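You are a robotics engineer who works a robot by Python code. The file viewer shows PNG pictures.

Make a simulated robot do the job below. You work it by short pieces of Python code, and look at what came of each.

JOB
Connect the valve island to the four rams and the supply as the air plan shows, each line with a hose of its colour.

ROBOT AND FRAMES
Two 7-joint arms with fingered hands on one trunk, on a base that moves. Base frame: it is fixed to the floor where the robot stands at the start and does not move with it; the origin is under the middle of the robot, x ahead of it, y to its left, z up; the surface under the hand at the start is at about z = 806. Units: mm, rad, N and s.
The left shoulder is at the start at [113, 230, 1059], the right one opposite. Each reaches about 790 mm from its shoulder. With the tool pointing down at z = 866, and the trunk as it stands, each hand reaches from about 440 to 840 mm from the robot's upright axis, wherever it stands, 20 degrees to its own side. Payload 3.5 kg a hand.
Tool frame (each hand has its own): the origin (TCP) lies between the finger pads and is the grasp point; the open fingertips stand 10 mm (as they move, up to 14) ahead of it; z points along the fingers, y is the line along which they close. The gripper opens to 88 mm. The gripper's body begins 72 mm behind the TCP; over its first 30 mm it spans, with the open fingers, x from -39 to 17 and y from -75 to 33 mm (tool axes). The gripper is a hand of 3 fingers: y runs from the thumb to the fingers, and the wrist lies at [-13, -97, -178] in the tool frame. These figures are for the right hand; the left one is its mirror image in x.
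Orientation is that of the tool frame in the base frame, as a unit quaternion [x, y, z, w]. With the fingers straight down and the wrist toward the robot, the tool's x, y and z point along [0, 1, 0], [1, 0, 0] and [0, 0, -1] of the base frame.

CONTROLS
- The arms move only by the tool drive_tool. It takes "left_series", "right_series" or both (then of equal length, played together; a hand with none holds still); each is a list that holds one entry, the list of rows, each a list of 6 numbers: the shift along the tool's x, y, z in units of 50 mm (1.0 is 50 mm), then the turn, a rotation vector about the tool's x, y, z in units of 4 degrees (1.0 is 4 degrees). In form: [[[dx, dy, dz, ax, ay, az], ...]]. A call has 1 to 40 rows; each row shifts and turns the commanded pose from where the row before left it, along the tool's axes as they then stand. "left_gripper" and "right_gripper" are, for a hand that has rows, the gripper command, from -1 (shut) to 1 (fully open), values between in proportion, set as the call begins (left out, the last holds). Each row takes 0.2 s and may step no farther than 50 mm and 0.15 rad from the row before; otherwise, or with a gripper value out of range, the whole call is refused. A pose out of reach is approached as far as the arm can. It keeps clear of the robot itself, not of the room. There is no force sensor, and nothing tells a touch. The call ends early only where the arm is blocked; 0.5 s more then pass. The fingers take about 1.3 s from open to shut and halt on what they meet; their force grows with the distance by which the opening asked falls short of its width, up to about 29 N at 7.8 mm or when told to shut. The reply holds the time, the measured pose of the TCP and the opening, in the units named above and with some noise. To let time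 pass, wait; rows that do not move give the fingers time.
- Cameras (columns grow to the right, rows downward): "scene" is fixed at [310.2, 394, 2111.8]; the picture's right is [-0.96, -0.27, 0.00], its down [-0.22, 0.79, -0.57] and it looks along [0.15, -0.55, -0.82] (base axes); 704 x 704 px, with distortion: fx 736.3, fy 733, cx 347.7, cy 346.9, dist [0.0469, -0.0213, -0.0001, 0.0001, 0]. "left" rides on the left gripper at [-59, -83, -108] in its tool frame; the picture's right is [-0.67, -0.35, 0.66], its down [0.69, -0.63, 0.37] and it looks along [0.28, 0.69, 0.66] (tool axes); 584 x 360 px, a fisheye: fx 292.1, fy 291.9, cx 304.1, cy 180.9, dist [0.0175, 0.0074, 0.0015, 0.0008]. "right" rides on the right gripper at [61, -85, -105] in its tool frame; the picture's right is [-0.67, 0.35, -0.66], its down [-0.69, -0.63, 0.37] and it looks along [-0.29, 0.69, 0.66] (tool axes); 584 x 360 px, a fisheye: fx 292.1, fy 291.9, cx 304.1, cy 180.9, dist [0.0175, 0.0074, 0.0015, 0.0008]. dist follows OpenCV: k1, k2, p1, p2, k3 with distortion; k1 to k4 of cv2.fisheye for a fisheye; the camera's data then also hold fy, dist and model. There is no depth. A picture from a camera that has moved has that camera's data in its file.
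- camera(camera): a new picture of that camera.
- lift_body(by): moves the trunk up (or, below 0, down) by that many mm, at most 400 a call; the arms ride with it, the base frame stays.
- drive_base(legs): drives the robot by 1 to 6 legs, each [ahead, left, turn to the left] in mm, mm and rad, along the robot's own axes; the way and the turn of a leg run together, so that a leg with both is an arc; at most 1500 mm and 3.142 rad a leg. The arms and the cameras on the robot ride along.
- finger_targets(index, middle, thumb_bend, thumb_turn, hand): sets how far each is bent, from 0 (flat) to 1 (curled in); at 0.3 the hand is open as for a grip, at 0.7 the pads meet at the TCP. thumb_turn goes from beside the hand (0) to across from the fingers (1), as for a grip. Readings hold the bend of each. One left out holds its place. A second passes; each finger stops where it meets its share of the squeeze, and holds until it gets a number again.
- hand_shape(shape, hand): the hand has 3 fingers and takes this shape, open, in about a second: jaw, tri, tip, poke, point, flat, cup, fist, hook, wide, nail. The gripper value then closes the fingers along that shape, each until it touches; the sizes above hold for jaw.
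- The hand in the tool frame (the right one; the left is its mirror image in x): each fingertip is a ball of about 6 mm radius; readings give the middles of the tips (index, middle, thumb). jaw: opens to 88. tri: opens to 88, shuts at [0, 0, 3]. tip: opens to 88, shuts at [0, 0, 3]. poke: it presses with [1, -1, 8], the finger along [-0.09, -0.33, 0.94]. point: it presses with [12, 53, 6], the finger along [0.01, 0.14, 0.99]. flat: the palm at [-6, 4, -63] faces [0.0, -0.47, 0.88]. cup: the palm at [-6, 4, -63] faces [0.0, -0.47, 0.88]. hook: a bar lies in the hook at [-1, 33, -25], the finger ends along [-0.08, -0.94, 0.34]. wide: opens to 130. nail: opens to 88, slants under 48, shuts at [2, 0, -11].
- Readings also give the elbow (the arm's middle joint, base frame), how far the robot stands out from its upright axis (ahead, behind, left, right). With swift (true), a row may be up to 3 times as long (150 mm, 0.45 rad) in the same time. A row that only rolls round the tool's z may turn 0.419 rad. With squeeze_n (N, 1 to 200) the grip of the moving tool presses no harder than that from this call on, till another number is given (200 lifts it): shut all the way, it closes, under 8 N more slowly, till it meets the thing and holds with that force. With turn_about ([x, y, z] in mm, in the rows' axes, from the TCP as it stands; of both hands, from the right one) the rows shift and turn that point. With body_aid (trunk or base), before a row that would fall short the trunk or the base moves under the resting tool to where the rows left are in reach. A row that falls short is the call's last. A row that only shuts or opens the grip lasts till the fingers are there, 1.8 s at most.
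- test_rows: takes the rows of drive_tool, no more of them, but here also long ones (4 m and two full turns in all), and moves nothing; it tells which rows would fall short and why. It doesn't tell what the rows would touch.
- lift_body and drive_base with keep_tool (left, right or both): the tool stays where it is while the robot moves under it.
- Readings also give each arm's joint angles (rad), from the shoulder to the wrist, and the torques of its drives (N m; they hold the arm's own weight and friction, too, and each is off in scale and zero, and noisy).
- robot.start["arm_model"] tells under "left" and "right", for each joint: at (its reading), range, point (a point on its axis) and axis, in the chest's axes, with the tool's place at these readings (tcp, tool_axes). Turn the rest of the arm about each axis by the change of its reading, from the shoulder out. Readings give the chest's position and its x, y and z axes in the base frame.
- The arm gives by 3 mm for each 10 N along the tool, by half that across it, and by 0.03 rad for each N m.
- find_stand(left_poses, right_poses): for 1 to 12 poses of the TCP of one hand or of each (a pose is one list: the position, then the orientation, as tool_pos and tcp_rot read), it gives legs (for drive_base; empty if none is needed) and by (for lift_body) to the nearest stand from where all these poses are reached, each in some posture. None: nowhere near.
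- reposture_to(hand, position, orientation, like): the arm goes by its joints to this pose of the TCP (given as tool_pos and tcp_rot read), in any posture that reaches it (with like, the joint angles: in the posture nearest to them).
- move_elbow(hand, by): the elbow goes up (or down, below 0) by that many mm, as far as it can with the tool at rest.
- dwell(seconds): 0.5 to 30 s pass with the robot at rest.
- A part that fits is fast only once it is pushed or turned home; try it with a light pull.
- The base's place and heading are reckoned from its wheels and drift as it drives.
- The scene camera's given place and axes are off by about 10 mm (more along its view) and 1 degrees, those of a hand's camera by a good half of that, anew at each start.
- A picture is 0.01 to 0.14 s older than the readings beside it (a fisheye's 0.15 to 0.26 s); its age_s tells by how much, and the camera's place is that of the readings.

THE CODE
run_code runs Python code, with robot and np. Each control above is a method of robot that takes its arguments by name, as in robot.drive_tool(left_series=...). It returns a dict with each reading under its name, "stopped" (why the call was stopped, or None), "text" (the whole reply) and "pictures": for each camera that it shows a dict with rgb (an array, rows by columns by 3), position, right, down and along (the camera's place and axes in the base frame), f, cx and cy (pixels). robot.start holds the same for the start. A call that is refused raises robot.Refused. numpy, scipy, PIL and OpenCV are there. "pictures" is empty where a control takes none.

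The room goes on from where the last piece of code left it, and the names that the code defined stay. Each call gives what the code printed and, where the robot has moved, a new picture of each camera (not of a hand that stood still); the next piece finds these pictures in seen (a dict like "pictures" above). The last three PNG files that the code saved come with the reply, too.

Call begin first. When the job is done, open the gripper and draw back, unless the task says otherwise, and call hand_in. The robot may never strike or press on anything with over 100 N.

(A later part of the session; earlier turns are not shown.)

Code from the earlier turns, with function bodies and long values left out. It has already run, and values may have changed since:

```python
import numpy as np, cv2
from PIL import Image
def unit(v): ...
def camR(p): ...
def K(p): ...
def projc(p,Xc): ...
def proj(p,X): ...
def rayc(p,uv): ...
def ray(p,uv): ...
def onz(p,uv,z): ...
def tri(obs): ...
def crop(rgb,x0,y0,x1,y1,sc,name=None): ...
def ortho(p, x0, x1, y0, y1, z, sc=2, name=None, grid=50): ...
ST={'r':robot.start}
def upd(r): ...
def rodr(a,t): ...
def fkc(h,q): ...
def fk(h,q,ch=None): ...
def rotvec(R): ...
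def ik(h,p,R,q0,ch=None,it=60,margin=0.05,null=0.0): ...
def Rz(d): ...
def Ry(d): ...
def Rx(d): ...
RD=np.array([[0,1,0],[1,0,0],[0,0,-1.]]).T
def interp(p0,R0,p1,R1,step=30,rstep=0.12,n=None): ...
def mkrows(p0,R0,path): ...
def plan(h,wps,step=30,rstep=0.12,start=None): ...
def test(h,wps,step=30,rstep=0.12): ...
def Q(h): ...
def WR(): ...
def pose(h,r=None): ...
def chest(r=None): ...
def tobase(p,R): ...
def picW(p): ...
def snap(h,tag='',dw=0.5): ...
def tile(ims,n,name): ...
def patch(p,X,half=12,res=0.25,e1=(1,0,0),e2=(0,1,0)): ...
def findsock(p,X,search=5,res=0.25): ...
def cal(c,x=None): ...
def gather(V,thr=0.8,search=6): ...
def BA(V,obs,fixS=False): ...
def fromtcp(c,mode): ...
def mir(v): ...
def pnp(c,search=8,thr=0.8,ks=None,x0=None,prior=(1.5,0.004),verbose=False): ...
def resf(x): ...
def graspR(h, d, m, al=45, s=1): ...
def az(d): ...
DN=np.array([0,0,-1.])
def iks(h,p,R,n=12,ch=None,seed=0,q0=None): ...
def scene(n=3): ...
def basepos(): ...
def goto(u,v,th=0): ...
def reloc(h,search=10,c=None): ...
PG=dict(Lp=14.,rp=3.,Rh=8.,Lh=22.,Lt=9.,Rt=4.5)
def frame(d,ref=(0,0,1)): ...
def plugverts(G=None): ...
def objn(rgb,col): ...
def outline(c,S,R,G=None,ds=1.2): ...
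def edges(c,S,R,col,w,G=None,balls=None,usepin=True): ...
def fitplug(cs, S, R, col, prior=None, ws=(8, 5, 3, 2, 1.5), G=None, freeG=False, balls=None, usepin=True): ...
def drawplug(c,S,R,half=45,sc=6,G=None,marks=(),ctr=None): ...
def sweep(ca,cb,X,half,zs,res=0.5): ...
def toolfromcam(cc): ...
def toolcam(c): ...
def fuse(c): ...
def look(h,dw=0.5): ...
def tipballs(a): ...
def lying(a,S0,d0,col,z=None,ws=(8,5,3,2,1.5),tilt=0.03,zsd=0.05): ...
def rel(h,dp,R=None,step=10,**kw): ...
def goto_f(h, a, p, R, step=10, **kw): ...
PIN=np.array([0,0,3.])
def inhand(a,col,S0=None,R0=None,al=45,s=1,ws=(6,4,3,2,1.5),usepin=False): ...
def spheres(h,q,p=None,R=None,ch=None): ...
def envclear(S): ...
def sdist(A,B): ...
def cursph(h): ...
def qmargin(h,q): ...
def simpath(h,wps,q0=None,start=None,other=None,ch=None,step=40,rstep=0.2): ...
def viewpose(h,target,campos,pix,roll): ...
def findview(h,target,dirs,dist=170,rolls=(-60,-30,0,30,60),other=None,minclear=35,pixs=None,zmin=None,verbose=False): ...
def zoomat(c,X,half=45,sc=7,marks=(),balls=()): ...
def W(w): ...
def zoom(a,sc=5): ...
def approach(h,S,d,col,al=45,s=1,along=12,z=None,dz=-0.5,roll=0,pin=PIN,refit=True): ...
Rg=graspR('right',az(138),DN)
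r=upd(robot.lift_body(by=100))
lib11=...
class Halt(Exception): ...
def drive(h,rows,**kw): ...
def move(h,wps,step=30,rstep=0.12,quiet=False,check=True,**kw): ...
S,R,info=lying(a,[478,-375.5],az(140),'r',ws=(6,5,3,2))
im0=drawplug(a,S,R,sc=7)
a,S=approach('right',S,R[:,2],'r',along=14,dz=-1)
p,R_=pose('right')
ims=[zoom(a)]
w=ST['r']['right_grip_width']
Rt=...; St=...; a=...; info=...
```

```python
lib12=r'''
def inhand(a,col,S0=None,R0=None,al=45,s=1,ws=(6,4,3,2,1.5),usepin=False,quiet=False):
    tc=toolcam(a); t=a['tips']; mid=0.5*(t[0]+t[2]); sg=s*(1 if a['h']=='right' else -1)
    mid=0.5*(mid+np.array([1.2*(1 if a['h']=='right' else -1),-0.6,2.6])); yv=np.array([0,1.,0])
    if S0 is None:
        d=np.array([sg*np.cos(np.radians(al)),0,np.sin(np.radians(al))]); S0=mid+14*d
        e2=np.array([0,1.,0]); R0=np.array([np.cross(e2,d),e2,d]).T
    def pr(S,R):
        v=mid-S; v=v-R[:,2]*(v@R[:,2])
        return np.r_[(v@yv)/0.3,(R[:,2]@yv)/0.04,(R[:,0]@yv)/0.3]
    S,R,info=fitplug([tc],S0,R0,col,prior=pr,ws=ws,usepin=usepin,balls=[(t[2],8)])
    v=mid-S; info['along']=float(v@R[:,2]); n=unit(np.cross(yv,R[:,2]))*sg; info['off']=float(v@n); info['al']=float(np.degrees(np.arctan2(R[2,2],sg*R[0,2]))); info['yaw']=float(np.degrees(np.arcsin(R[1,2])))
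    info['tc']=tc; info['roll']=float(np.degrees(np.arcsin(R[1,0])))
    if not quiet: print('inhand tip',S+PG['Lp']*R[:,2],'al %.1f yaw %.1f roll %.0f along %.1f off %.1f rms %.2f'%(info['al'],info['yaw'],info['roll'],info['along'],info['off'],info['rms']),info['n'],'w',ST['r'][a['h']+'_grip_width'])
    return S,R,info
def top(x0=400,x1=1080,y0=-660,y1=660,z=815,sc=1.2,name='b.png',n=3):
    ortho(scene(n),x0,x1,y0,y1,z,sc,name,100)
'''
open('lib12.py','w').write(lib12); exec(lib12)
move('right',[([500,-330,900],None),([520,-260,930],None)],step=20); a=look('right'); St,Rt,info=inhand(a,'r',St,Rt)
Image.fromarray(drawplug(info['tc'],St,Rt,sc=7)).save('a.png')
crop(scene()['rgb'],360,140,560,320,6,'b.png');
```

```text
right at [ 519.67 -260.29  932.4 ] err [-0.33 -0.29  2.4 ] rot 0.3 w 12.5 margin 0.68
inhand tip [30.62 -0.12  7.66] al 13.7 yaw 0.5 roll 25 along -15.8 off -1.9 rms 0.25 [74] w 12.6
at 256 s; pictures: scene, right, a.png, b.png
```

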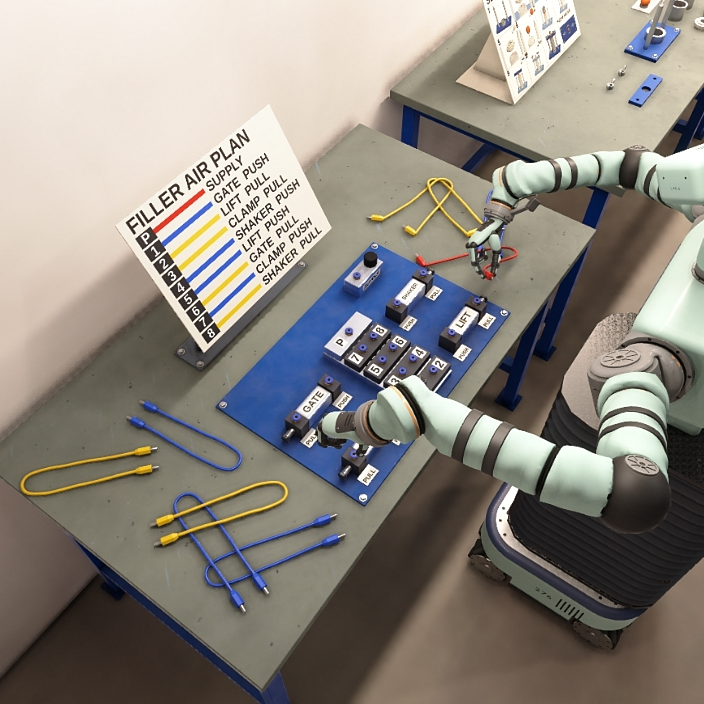

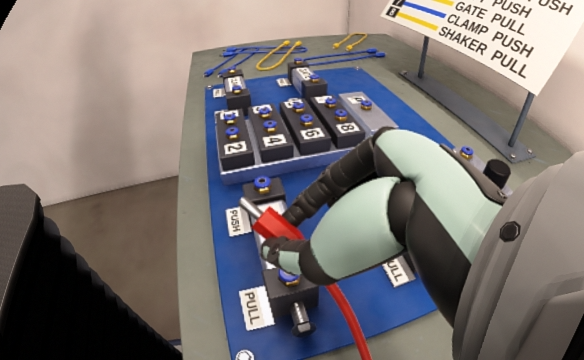

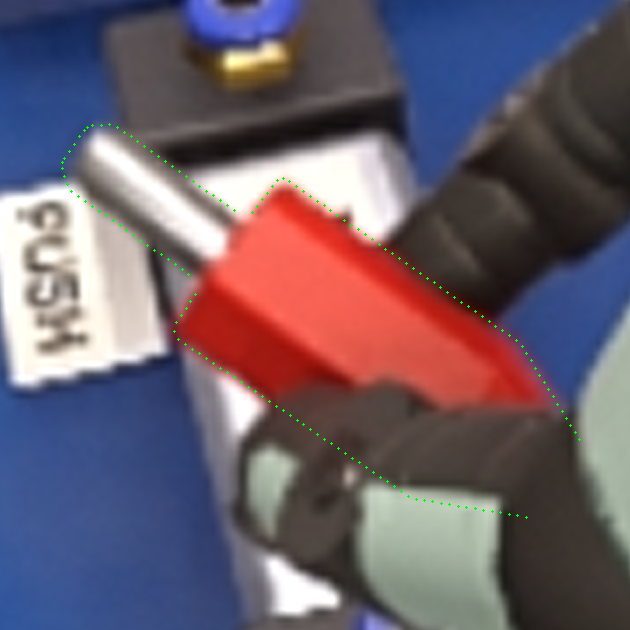

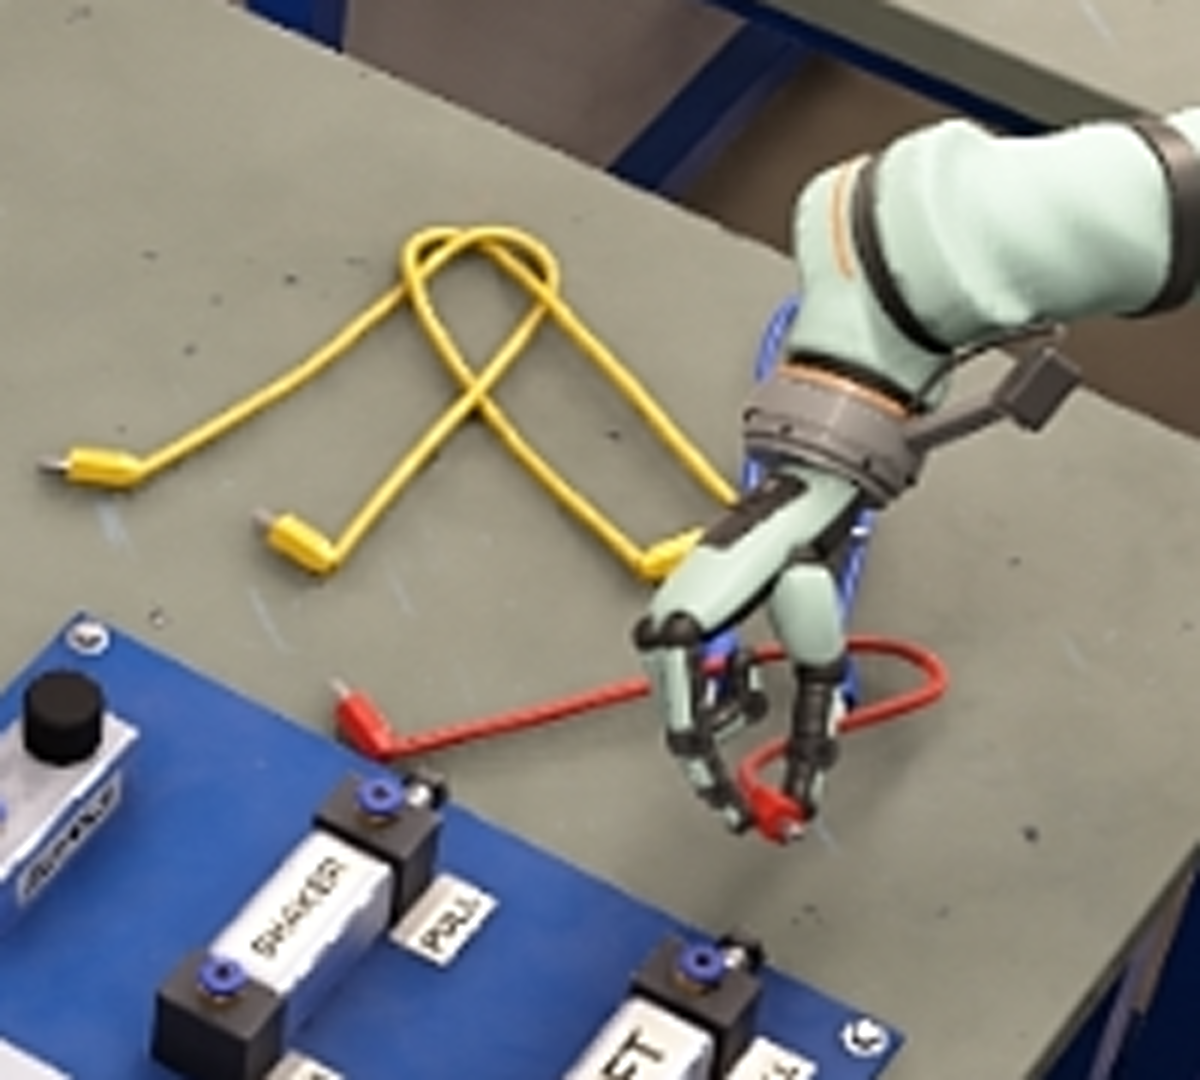

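```python
def ft(h,**kw):
    r=upd(robot.finger_targets(hand=h,**kw)); print(kw,r[h+'_shape'],r[h+'_grip_width'],r[h+'_bend'],r[h+'_fingertips']); return r
drive('left',[[0]*6],grip=W(14)); print(ST['r']['left_fingertips'])
for m in [0.85,0.8,0.75,0.7,0.64,0.5,0.3,0.15,0.0]: ft('left',middle=m)
for i in [0.55,0.64,0.7]: ft('left',index=i)
ft('left',index=0.55)
for t in [0.55,0.64]: ft('left',thumb_bend=t)
for t in [0.9,0.8,1.0]: ft('left',thumb_turn=t)
a=look('right'); St,Rt,info=inhand(a,'r',St,Rt)
```

```text
[[0.5, 11.6, 3.2], [6.6, -2.7, -40.5], [0.4, -13.3, 1.4]]
{'middle': 0.85} fingers 11.5 [0.63, 0.86, 0.63, 1.0] [[0.6, 12.8, 3.1], [8.0, -10.6, -24.5], [0.8, -14.0, 1.8]]
{'middle': 0.8} fingers 12.0 [0.63, 0.8, 0.63, 1.0] [[0.6, 12.8, 3.1], [7.6, -8.0, -14.2], [0.8, -14.0, 1.8]]
{'middle': 0.75} fingers 12.3 [0.63, 0.75, 0.63, 1.0] [[0.6, 12.8, 3.1], [8.9, -3.0, -5.3], [0.8, -14.0, 1.8]]
{'middle': 0.7} fingers 12.3 [0.63, 0.7, 0.63, 1.0] [[0.6, 12.8, 3.1], [9.1, 6.1, 3.1], [0.8, -14.0, 1.8]]
{'middle': 0.64} fingers 12.3 [0.63, 0.64, 0.63, 1.0] [[0.6, 12.8, 3.1], [9.5, 12.8, 2.4], [0.8, -14.0, 1.8]]
{'middle': 0.5} fingers 12.4 [0.63, 0.5, 0.63, 1.0] [[0.6, 12.8, 3.1], [8.9, 27.7, 2.9], [0.8, -14.0, 1.8]]
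{'middle': 0.3} fingers 12.4 [0.63, 0.3, 0.63, 1.0] [[0.6, 12.8, 3.1], [9.4, 48.8, 4.1], [0.8, -14.0, 1.8]]
{'middle': 0.15} fingers 12.3 [0.63, 0.15, 0.63, 1.0] [[0.6, 12.8, 3.1], [9.2, 71.1, -1.9], [0.8, -14.0, 1.8]]
{'middle': 0.0} fingers 12.3 [0.63, 0.0, 0.64, 1.0] [[0.6, 12.8, 3.1], [9.3, 89.0, -15.9], [0.8, -14.0, 1.8]]
{'index': 0.55} fingers 21.0 [0.55, 0.0, 0.64, 1.0] [[-3.9, 21.3, 2.7], [9.3, 89.0, -15.9], [0.8, -14.0, 1.8]]
{'index': 0.64} fingers 11.9 [0.64, 0.0, 0.64, 1.0] [[-6.0, 11.8, 2.9], [9.3, 89.0, -15.9], [0.8, -14.0, 1.8]]
{'index': 0.7} fingers 6.0 [0.7, 0.0, 0.64, 1.0] [[-4.0, 5.7, 2.8], [9.3, 89.0, -15.9], [0.8, -14.0, 1.8]]
{'index': 0.55} fingers 21.7 [0.55, 0.0, 0.64, 1.0] [[-5.6, 22.1, 2.8], [9.3, 89.0, -15.9], [0.8, -14.0, 1.8]]
{'thumb_bend': 0.55} fingers 31.0 [0.55, 0.0, 0.6, 1.0] [[-4.7, 23.3, 2.7], [9.3, 89.0, -15.9], [0.7, -22.9, 1.7]]
{'thumb_bend': 0.64} fingers 21.4 [0.55, 0.0, 0.64, 1.0] [[-4.7, 23.3, 2.7], [9.3, 89.0, -15.9], [0.1, -13.0, 2.1]]
{'thumb_turn': 0.9} fingers 22.2 [0.55, 0.0, 0.64, 0.94] [[-4.7, 23.3, 2.7], [9.3, 89.0, -15.9], [-10.9, -14.2, 2.0]]
{'thumb_turn': 0.8} fingers 26.6 [0.55, 0.0, 0.65, 0.86] [[-4.7, 23.3, 2.7], [9.3, 89.0, -15.9], [-21.8, -15.6, 2.4]]
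{'thumb_turn': 1.0} fingers 21.7 [0.55, 0.0, 0.65, 1.0] [[-4.7, 23.3, 2.7], [9.3, 89.0, -15.9], [0.1, -13.9, 3.5]]
inhand tip [29.99 -0.31 -1.17] al -7.8 yaw 0.4 roll 27 along -15.3 off 0.3 rms 0.24 [65] w 11.1
at 284 s; pictures: scene, left
```

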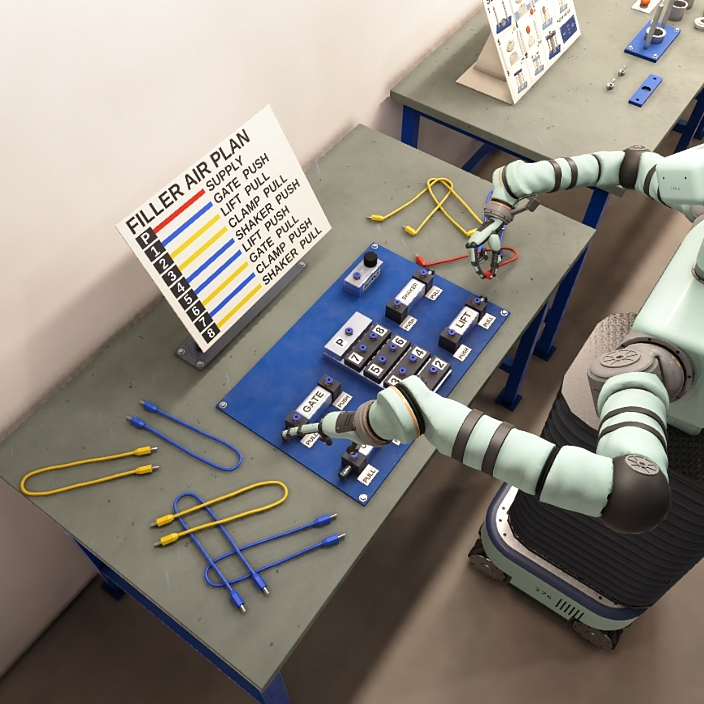

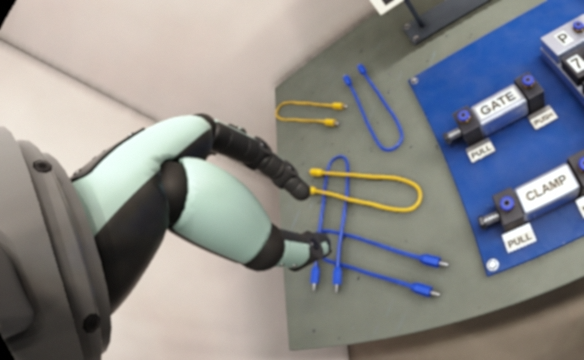

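```python
upd(robot.hand_shape(shape='tri',hand='left'))
move('right',[([510,-370,860],None),([505,-375,830],None)],step=20)
move('right',[([505,-375,811.5],None)],step=5)
drive('right',[[0]*6],grip=W(34),squeeze_n=200)
rel('right',np.array([0,0,45])-55*az(140),step=15)
upd(robot.hand_shape(shape='tri',hand='right')); drive('right',[[0]*6],grip=W(30)); a=look('right'); print(a['tips'])
crop(a['rgb'],0,0,584,360,2,'a.png');
```

```text
right at [ 505.27 -374.07  827.4 ] err [ 0.27  0.93 -2.6 ] rot 0.1 w 11.0 margin 0.53
right at [ 506.65 -375.48  812.3 ] err [ 1.65 -0.48  0.8 ] rot 0.1 w 10.5 margin 0.54
right at [ 546.69 -410.77  856.7 ] err [-2.12  0.15 -0.4 ] rot 0.2 w 35.1 margin 0.38
[[  6.8  21.3   3. ]
 [ -7.7  20.8   3.9]
 [ -0.3 -21.3   1.7]]
at 300 s; pictures: scene, right, left, a.png
```

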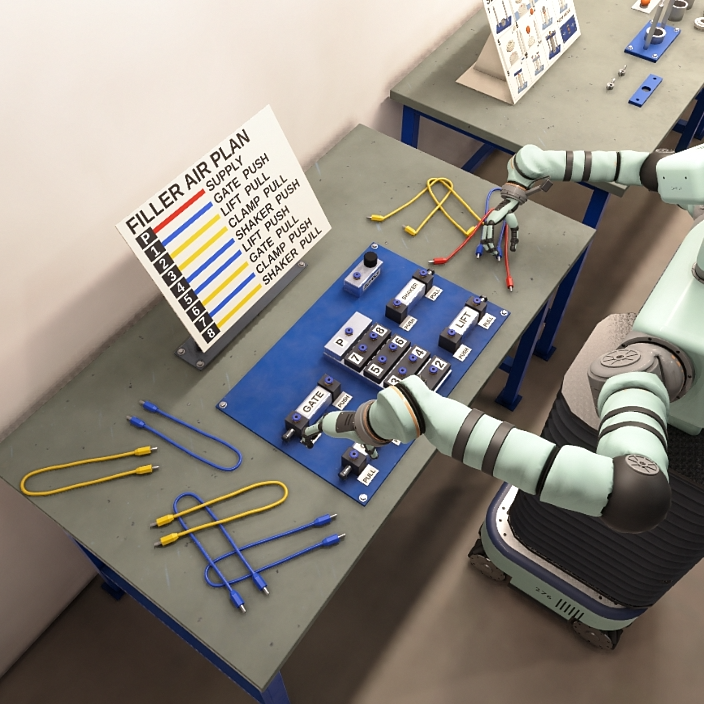

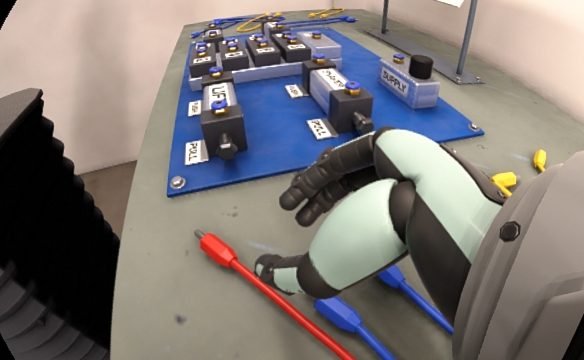

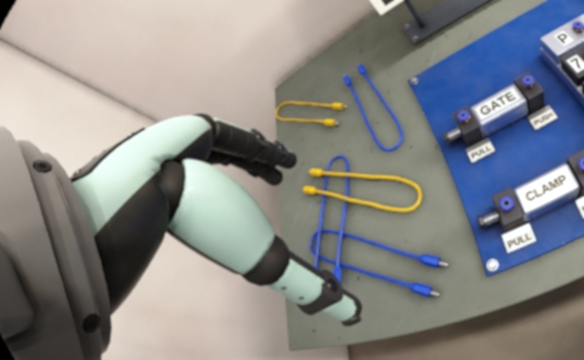

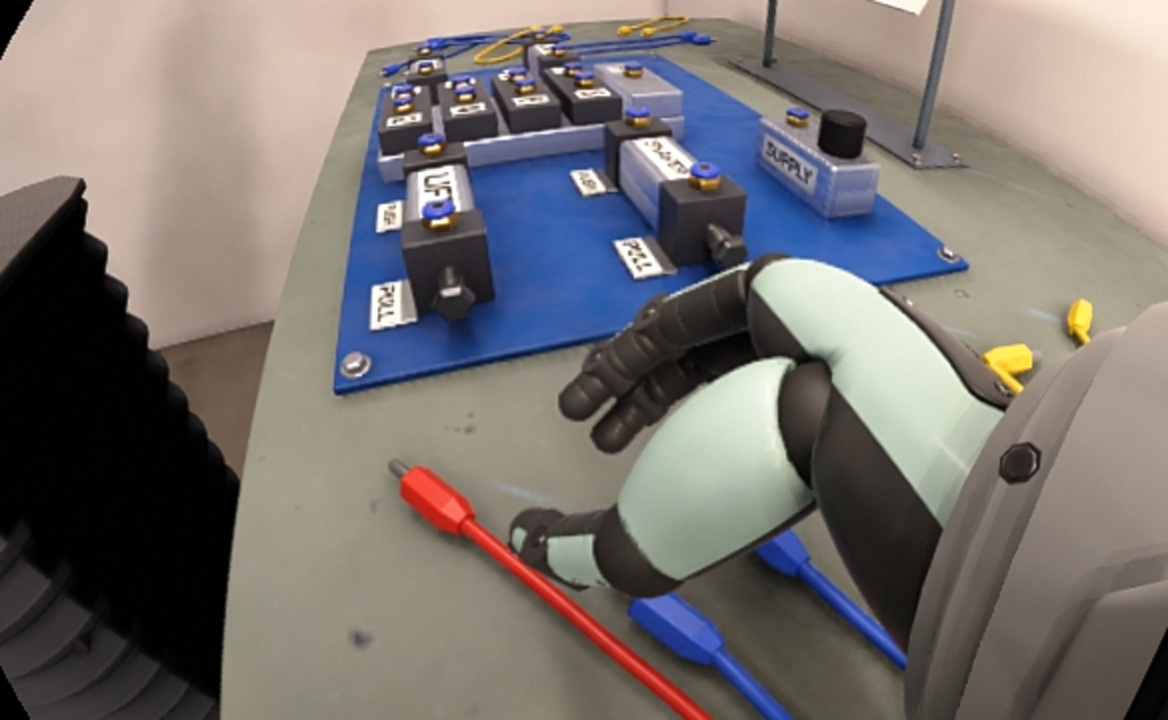

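```python
S0=onz(a,[(204,238),(233,260)],808.1); S,R,info=lying(a,S0[0],S0[0]-S0[1],'r'); print(S,R[:,2],info['rms'])
drive('right',[[0]*6],grip=W(25))
a,S=approach('right',S,R[:,2],'r',along=14,dz=0,roll=-10,pin=np.array([-3.5,0,2.7]))
def tipz(a): return (a['tips']@a['fR'].T+a['fp'])[:,2]
print(tipz(a),ST['r']['right_joint torques']); ims=[zoom(a)]
dz=807.0-tipz(a).min(); rel('right',[0,0,min(dz,0)]); a=look('right'); print(tipz(a),ST['r']['right_joint torques'])
drive('right',[[0]*6],grip=-1,squeeze_n=12); a=look('right'); print(ST['r']['right_grip_width'],a['tips'].ravel(),tipz(a)); ims.append(zoom(a))
rel('right',[0,0,20],step=5); a=look('right'); w=ST['r']['right_grip_width']; print(w,a['tips'].ravel()); ims.append(zoom(a))
tile(ims,3,'a.png')
```

```text
[ 494.52 -362.72  808.1 ] [-0.57  0.82 -0.  ] 0.21993582022849495
refit [-0.34  0.99  0.  ] 1.0936082683742119 0.17 [43]
approach err [-0.32 -0.    1.5 ] tips [  6.8  17.8   4.2   0.4 -19.    3.2]
[818.9  810.39 808.59] [7.66, 6.97, 4.73, 3.1, 0.3, 0.22, 0.01]
right at [ 500.65 -373.11  813.1 ] err [-0.26  0.12  0.69] rot 0.1 w 23.1 margin 0.72
[818.3  809.8  808.59] [7.34, 7.13, 4.17, 2.77, 0.1, 0.13, -0.08]
5.7 [  8.7   6.3   2.3  -8.   10.3   3.5   0.2 -10.1   2. ] [818.82 807.09 810.19]
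right at [ 502.12 -373.32  832.9 ] err [ 1.63 -0.36 -0.1 ] rot 0.2 w 5.6 margin 0.67
5.6 [  8.1   4.9   3.2  -8.   10.3   3.5   0.2 -10.1   2. ]
at 310 s; pictures: scene, right, a.png
```

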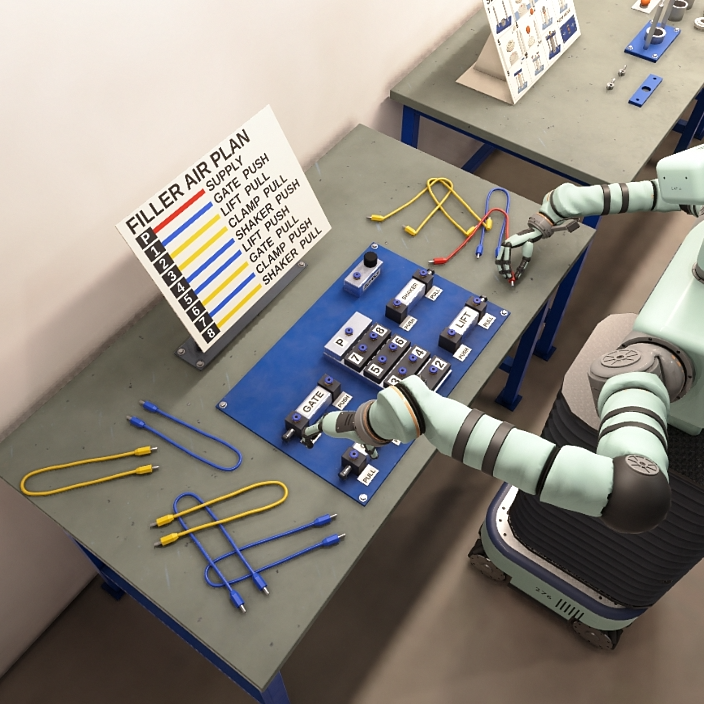

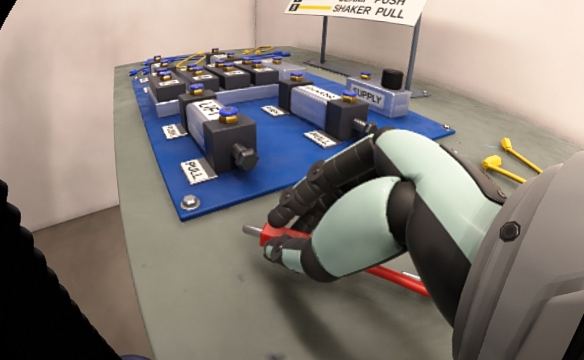

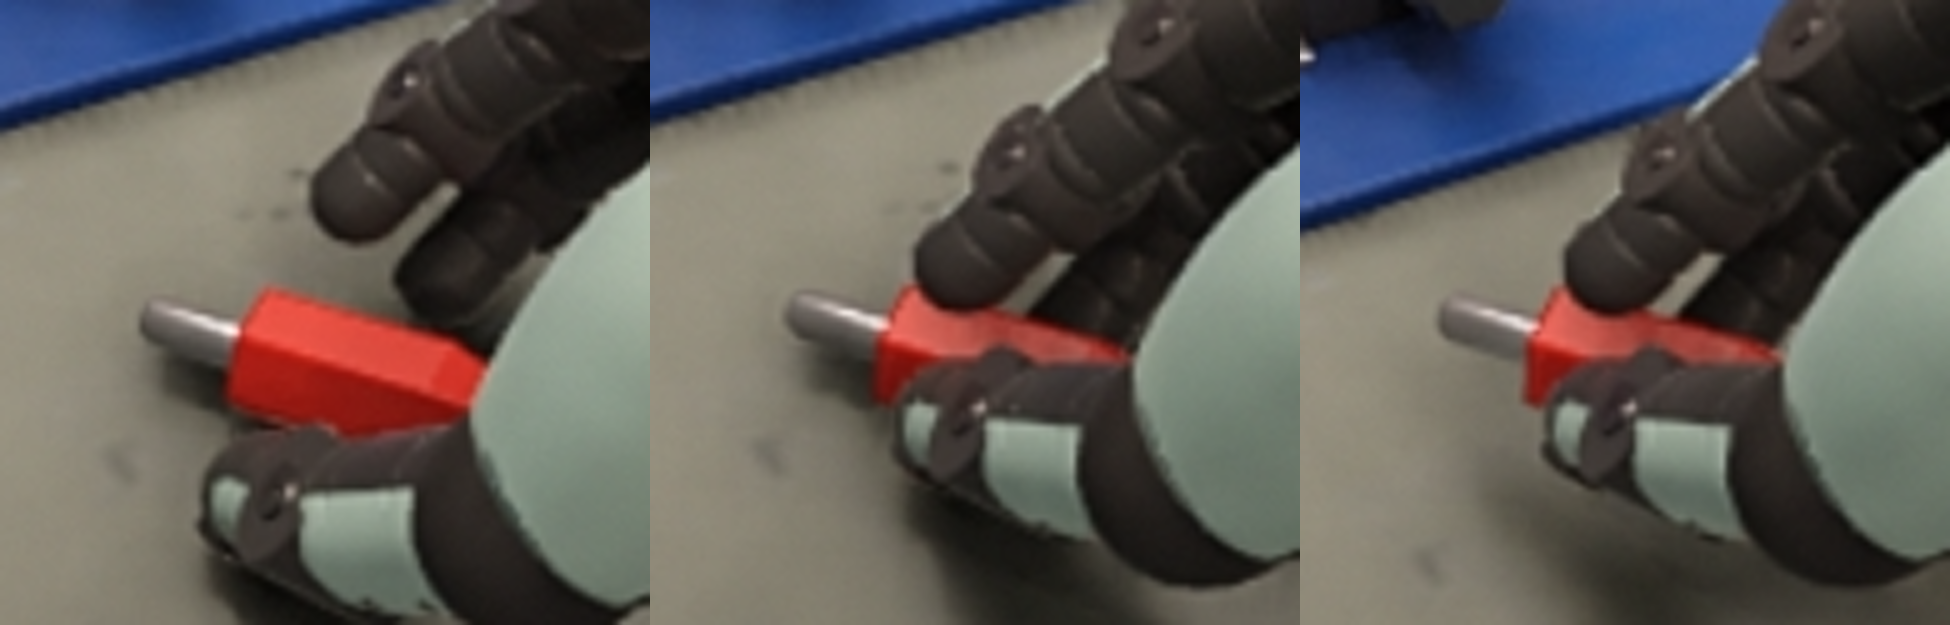

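```python
lib13=r'''
def inhand(a,col,S0=None,R0=None,al=45,s=1,ws=(6,4,3,2,1.5),usepin=False,quiet=False,ysd=0.5,asd=0.06):
    tc=toolcam(a); t=a['tips']; sx=(1 if a['h']=='right' else -1); sg=s*sx
    lo=t[1] if s==1 else t[0]
    mid=0.5*(lo+t[2]); yv=np.array([0,1.,0])
    if S0 is None:
        d=np.array([sg*np.cos(np.radians(al)),0,np.sin(np.radians(al))]); S0=mid+14*d
        e2=np.array([0,1.,0]); R0=np.array([np.cross(e2,d),e2,d]).T
    def pr(S,R):
        v=mid-S; v=v-R[:,2]*(v@R[:,2])
        return np.r_[(v@yv)/ysd,(R[:,2]@yv)/asd,(R[:,0]@yv)/0.5]
    S,R,info=fitplug([tc],S0,R0,col,prior=pr,ws=ws,usepin=usepin,balls=[(t[2],8),(t[0],5.5)])
    v=mid-S; info['along']=float(v@R[:,2]); n=unit(np.cross(yv,R[:,2]))*sg; info['off']=float(v@n); info['al']=float(np.degrees(np.arctan2(R[2,2],sg*R[0,2]))); info['yaw']=float(np.degrees(np.arcsin(R[1,2])))
    info['tc']=tc; info['roll']=float(np.degrees(np.arcsin(R[1,0])))
    if not quiet: print('inhand tip',S+PG['Lp']*R[:,2],'al %.1f yaw %.1f roll %.0f along %.1f off %.1f rms %.2f'%(info['al'],info['yaw'],info['roll'],info['along'],info['off'],info['rms']),info['n'],'w',ST['r'][a['h']+'_grip_width'])
    return S,R,info
'''
open('lib13.py','w').write(lib13); exec(lib13)
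St,Rt,info=inhand(a,'r'); ims=[drawplug(info['tc'],St,Rt,sc=7)]
move('right',[([510,-350,900],None),([520,-300,950],None)],step=20)
for i in range(5):
    a=look('right',0.5 if i==0 else 3); print(ST['r']['clock'],a['tips'].ravel()); St,Rt,info=inhand(a,'r',St,Rt)
    if i in(0,4): ims.append(drawplug(info['tc'],St,Rt,sc=7))
tile(ims,3,'a.png')
```

```text
inhand tip [16.31 -0.75 22.89] al 45.8 yaw -1.7 roll 33 along -14.3 off -0.5 rms 0.20 [35] w 5.6
right at [ 518.54 -298.14  949.2 ] err [-1.46  1.86 -0.8 ] rot 0.0 w 5.3 margin 0.46
313.2 [  6.9   7.    2.6  -8.   10.3   3.5   0.2 -10.1   2. ]
inhand tip [14.25 -0.21 24.37] al 47.4 yaw -0.5 roll 26 along -14.0 off 1.3 rms 0.22 [33] w 6.4
316.8 [  6.9   7.    2.6  -8.   10.3   3.5   0.2 -10.1   2. ]
inhand tip [13.05  0.39 25.63] al 50.7 yaw 0.6 roll 22 along -14.2 off 1.4 rms 0.16 [35] w 5.3
319.8 [  6.9   7.    2.6  -8.   10.3   3.5   0.2 -10.1   2. ]
inhand tip [13.34 -0.32 25.3 ] al 50.0 yaw -0.7 roll 25 along -14.2 off 1.3 rms 0.19 [34] w 5.3
322.8 [  6.1   6.5   3.2  -8.   10.3   3.5   0.4 -11.3   2.9]
inhand tip [14.4   0.05 24.84] al 48.2 yaw 1.0 roll 22 along -14.1 off 0.9 rms 0.16 [32] w 4.8
326.7 [  6.1   6.5   3.2  -8.   10.3   3.5   1.1 -10.1   2.5]
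inhand tip [14.56 -0.03 25.49] al 47.6 yaw -0.1 roll 28 along -14.5 off 1.9 rms 0.15 [32] w 4.9
at 327 s; pictures: scene, right, a.png
```

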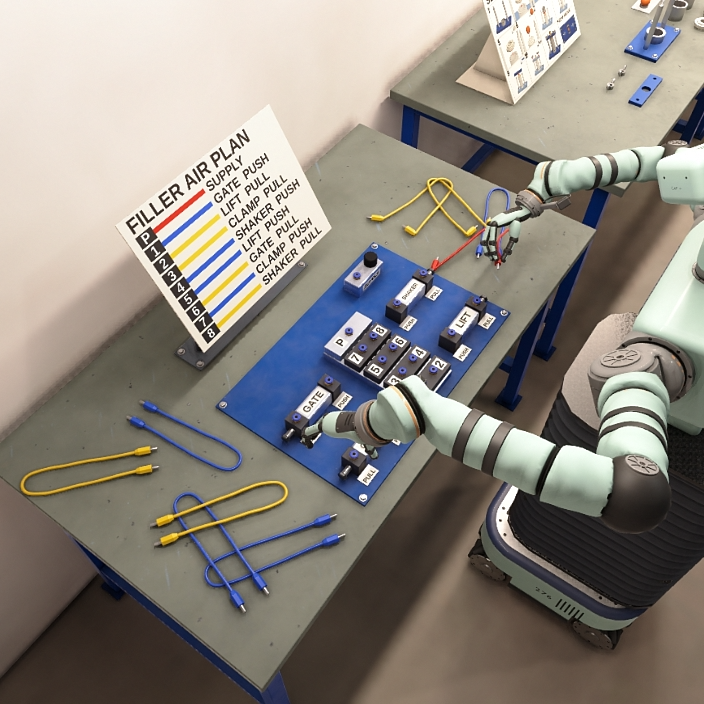

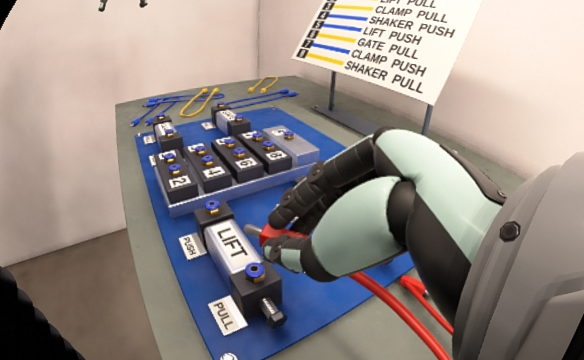

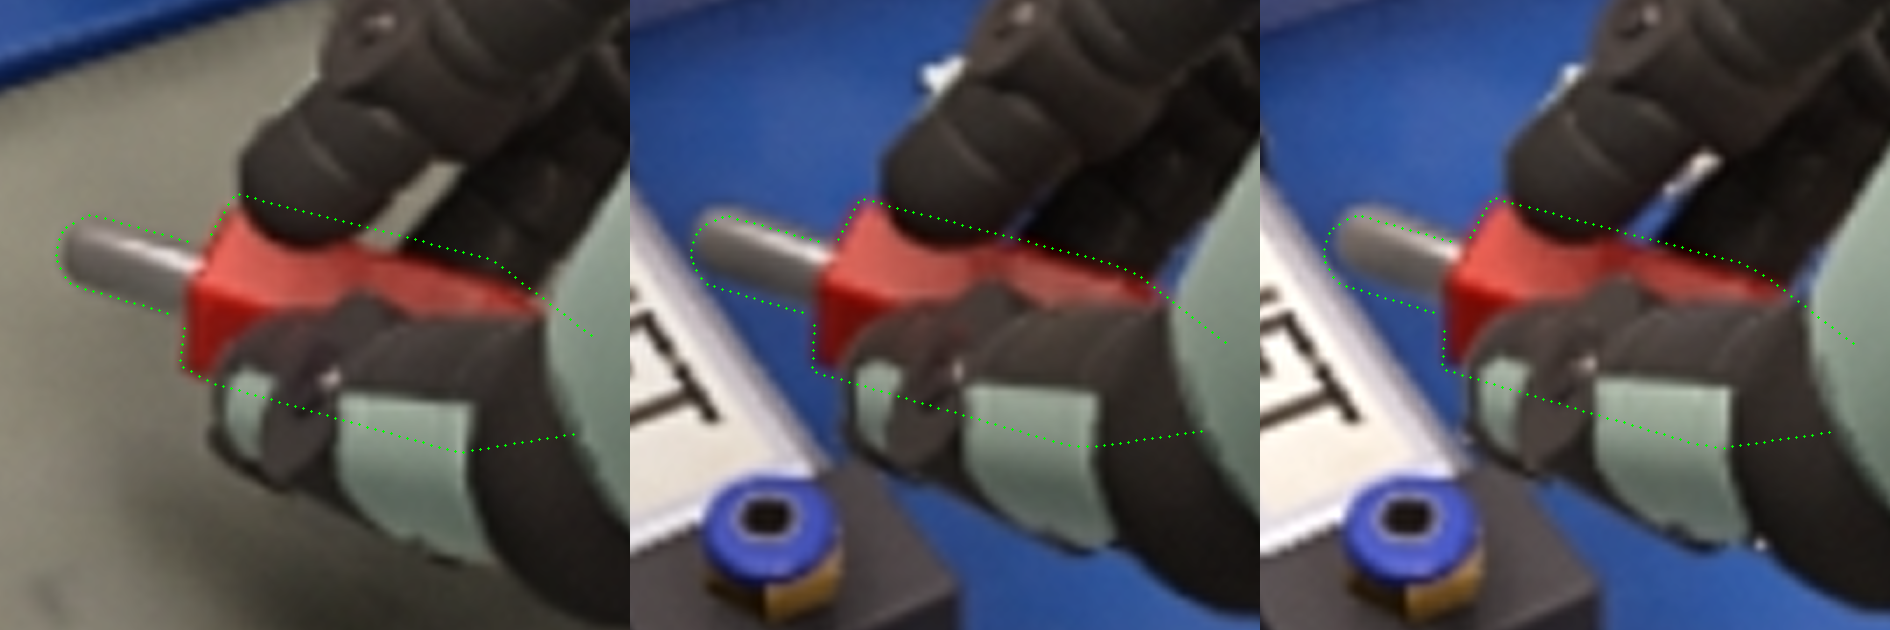

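```python
def insR(h,St,Rt,phi,s=1):
    # tool orientation that puts the held plug straight down, fingers pointing to azimuth phi
    a=Rt[:,2]; m=unit(np.array([0,0,1.])-a*a[2])
    A=np.array([a,m,np.cross(a,m)]).T; B=np.array([DN,az(phi),np.cross(DN,az(phi))]).T
    return B@A.T
Ri=insR('right',St,Rt,0)
wps=[([620,-400,960],graspR('right',az(70),DN)),([720,-400,970],graspR('right',az(20)+DN,DN)),([745,-330,970],Ri)]
print(simpath('right',wps)); move('right',wps,step=25)
a=look('right'); St,Rt,info=inhand(a,'r',St,Rt); Image.fromarray(drawplug(info['tc'],St,Rt,sc=7)).save('a.png')
crop(scene()['rgb'],330,120,560,330,5,'b.png');
```

```text
{'err': 0.02, 'margin': 0.15, 'env': 103.6, 'other': 365.02, 'q': array([ 2.1 ,  0.78, -2.38,  1.47,  1.07,  0.26, -0.01])}
right at [ 745.7  -332.52  972.2 ] err [ 0.7  -2.52  2.2 ] rot 0.1 w 0.0 margin 0.11
inhand tip [14.56  0.65 25.49] al 47.6 yaw -0.0 roll 6 along -15.1 off 1.9 rms 0.00 [0] w 0.0
at 345 s; pictures: scene, right, a.png, b.png
```

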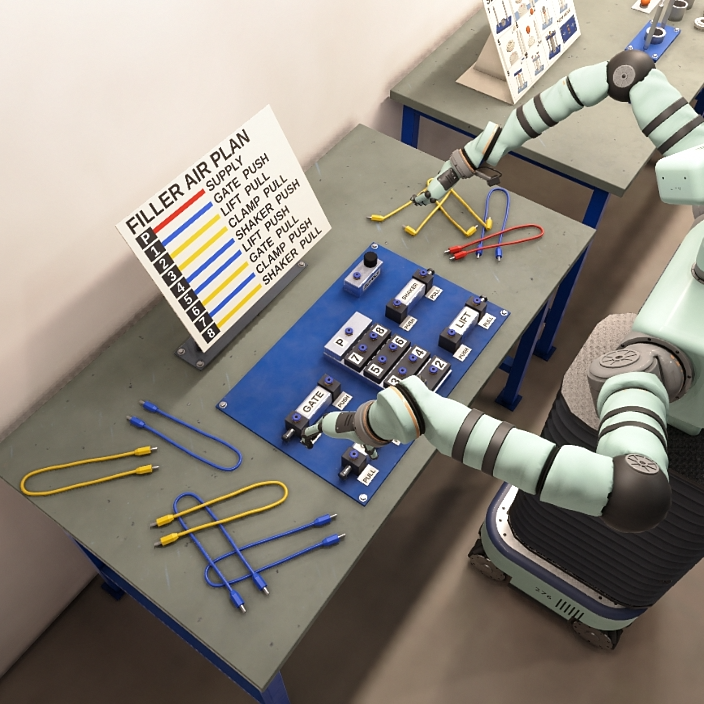

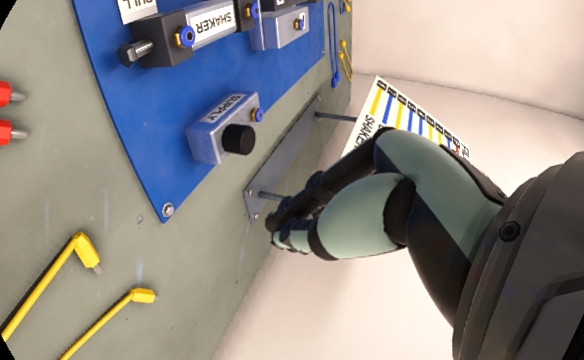

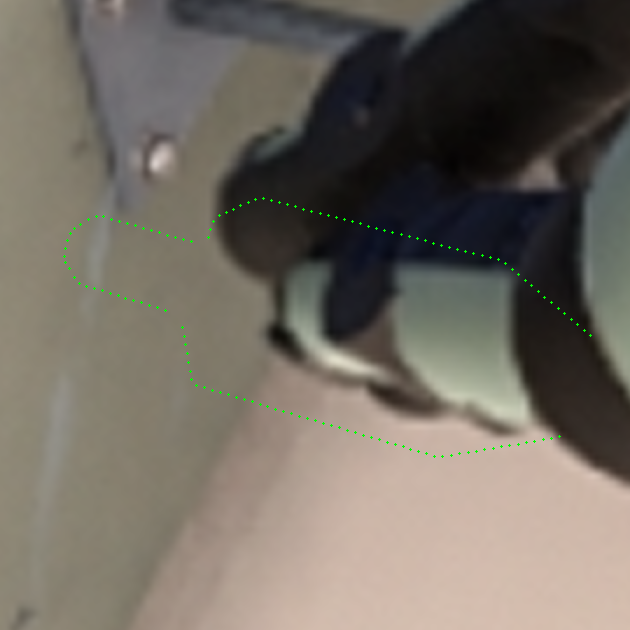

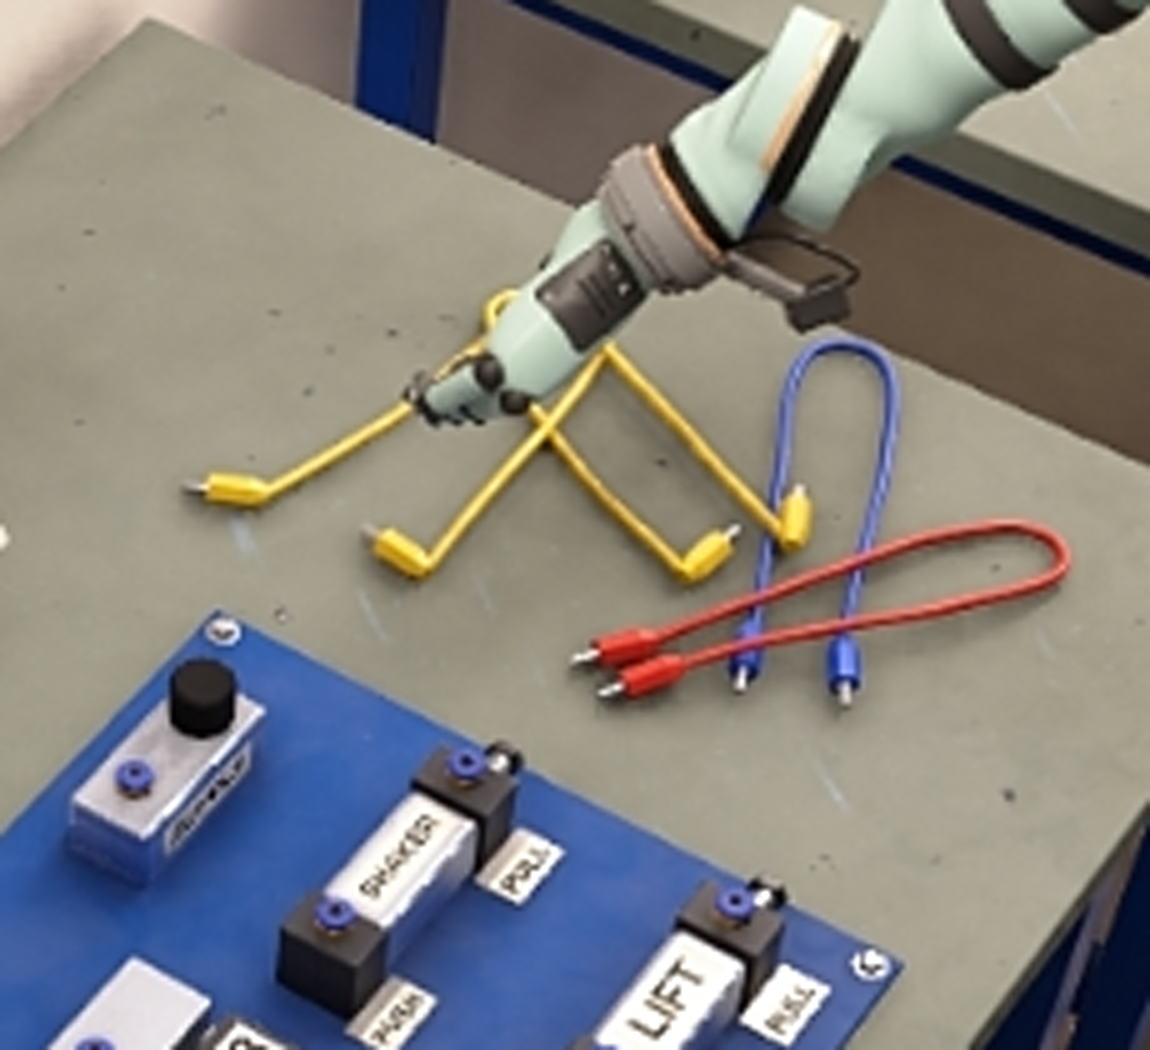

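```python
print(Q('right'),ST['r']['right_elbow'])
drive('right',[[0]*6],grip=W(30),squeeze_n=200)
t0=ST['r']['clock']
move('right',[([620,-450,960],Rz(-20)@RD)],step=25); print(ST['r']['clock']-t0,Q('right'),ST['r']['right_elbow'])
a=look('right'); ortho(a,450,800,-620,-280,806,3,'a.png')
```

```text
[ 2.15  0.75 -2.46  1.49  1.21  0.3  -0.13] [117.3, -913.1, 1293.3]
right at [ 621.19 -448.99  960.3 ] err [1.19 1.01 0.3 ] rot 0.4 w 28.8 margin 0.48
4.100000000000023 [ 1.57  1.23 -1.44  2.04  1.45 -1.61  2.11] [21.8, -1032.0, 1200.9]
at 352 s; pictures: scene, right, a.png
```

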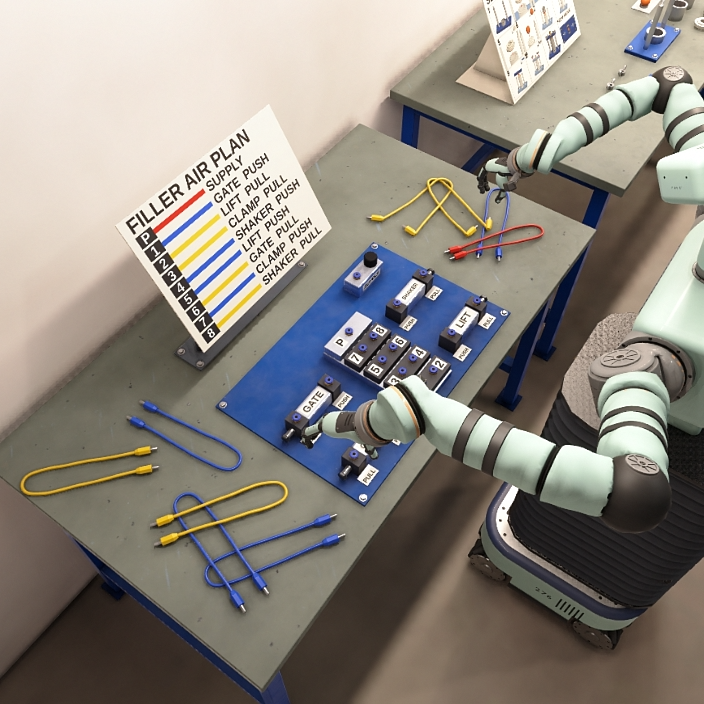

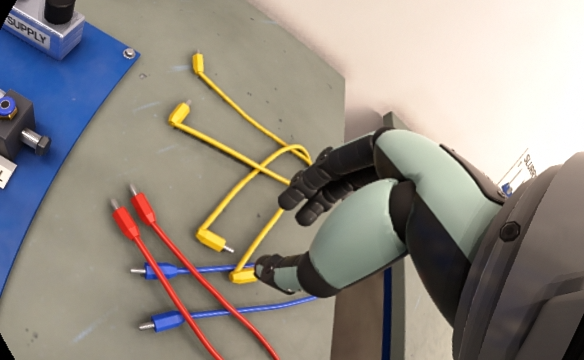

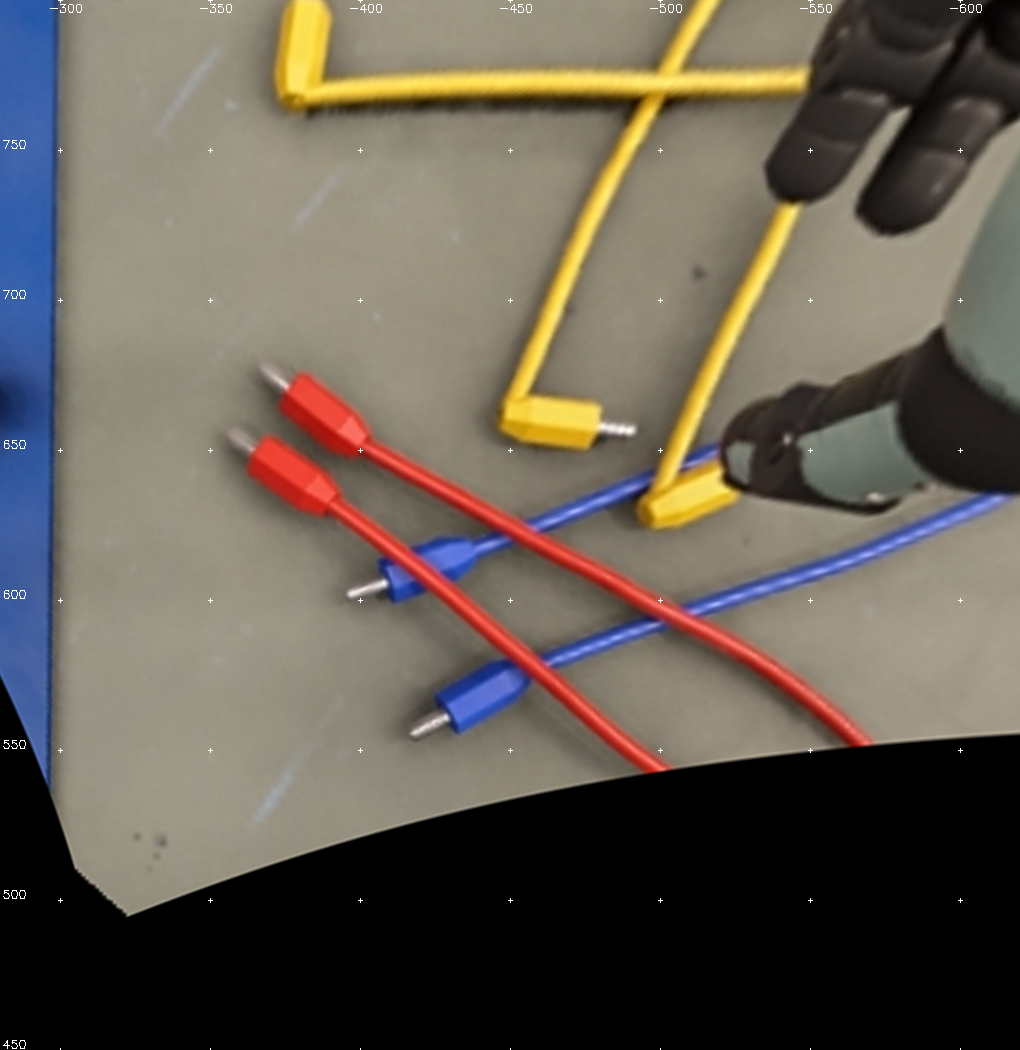

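```python
dh=az(62); Rh=graspR('right',dh,DN,0); P_=np.array([637,-431,807.6])-Rh@PIN
drive('right',[[0]*6],grip=W(16))
move('right',[(P_+[0,0,60],Rh),(P_+[0,0,12],Rh)],step=20); a=look('right'); ims=[zoom(a)]
goto_f('right',a,P_+[0,0,3],Rh,step=3); a=look('right')
goto_f('right',a,P_,Rh,step=3); a=look('right'); ims.append(zoom(a)); print(tipz(a))
drive('right',[[0]*6],grip=-1,squeeze_n=8); a=look('right'); ims.append(zoom(a)); print(ST['r']['right_grip_width'],a['tips'].ravel())
rel('right',[0,0,70],step=10); a=look('right',1.0); print(ST['r']['right_grip_width'],a['tips'].ravel()); ims.append(zoom(a))
tile(ims,2,'a.png'); crop(scene()['rgb'],400,170,560,310,6,'b.png');
```

```text
right at [ 636.4  -431.31  821.  ] err [-0.6  -0.31 -1.6 ] rot 0.2 w 17.7 margin 0.65
right at [ 636.03 -430.59  813.2 ] err [-0.96 -0.06  0.32] rot 0.2 w 15.5 margin 0.65
right at [ 637.97 -430.09  812.4 ] err [1.05 0.79 2.57] rot 0.3 w 15.4 margin 0.66
[810.18 810.57 810.09]
0.0 [ 8.5  1.8  3.3 -7.1  5.   5.5  0.  -9.3  4.4]
right at [ 637.6  -430.22  879.5 ] err [-1.39  0.87 -1.9 ] rot 0.0 w 0.0 margin 0.64
0.0 [ 8.5  1.8  3.3 -7.1  5.   5.5  0.  -9.3  4.4]
at 364 s; pictures: scene, right, a.png, b.png
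```

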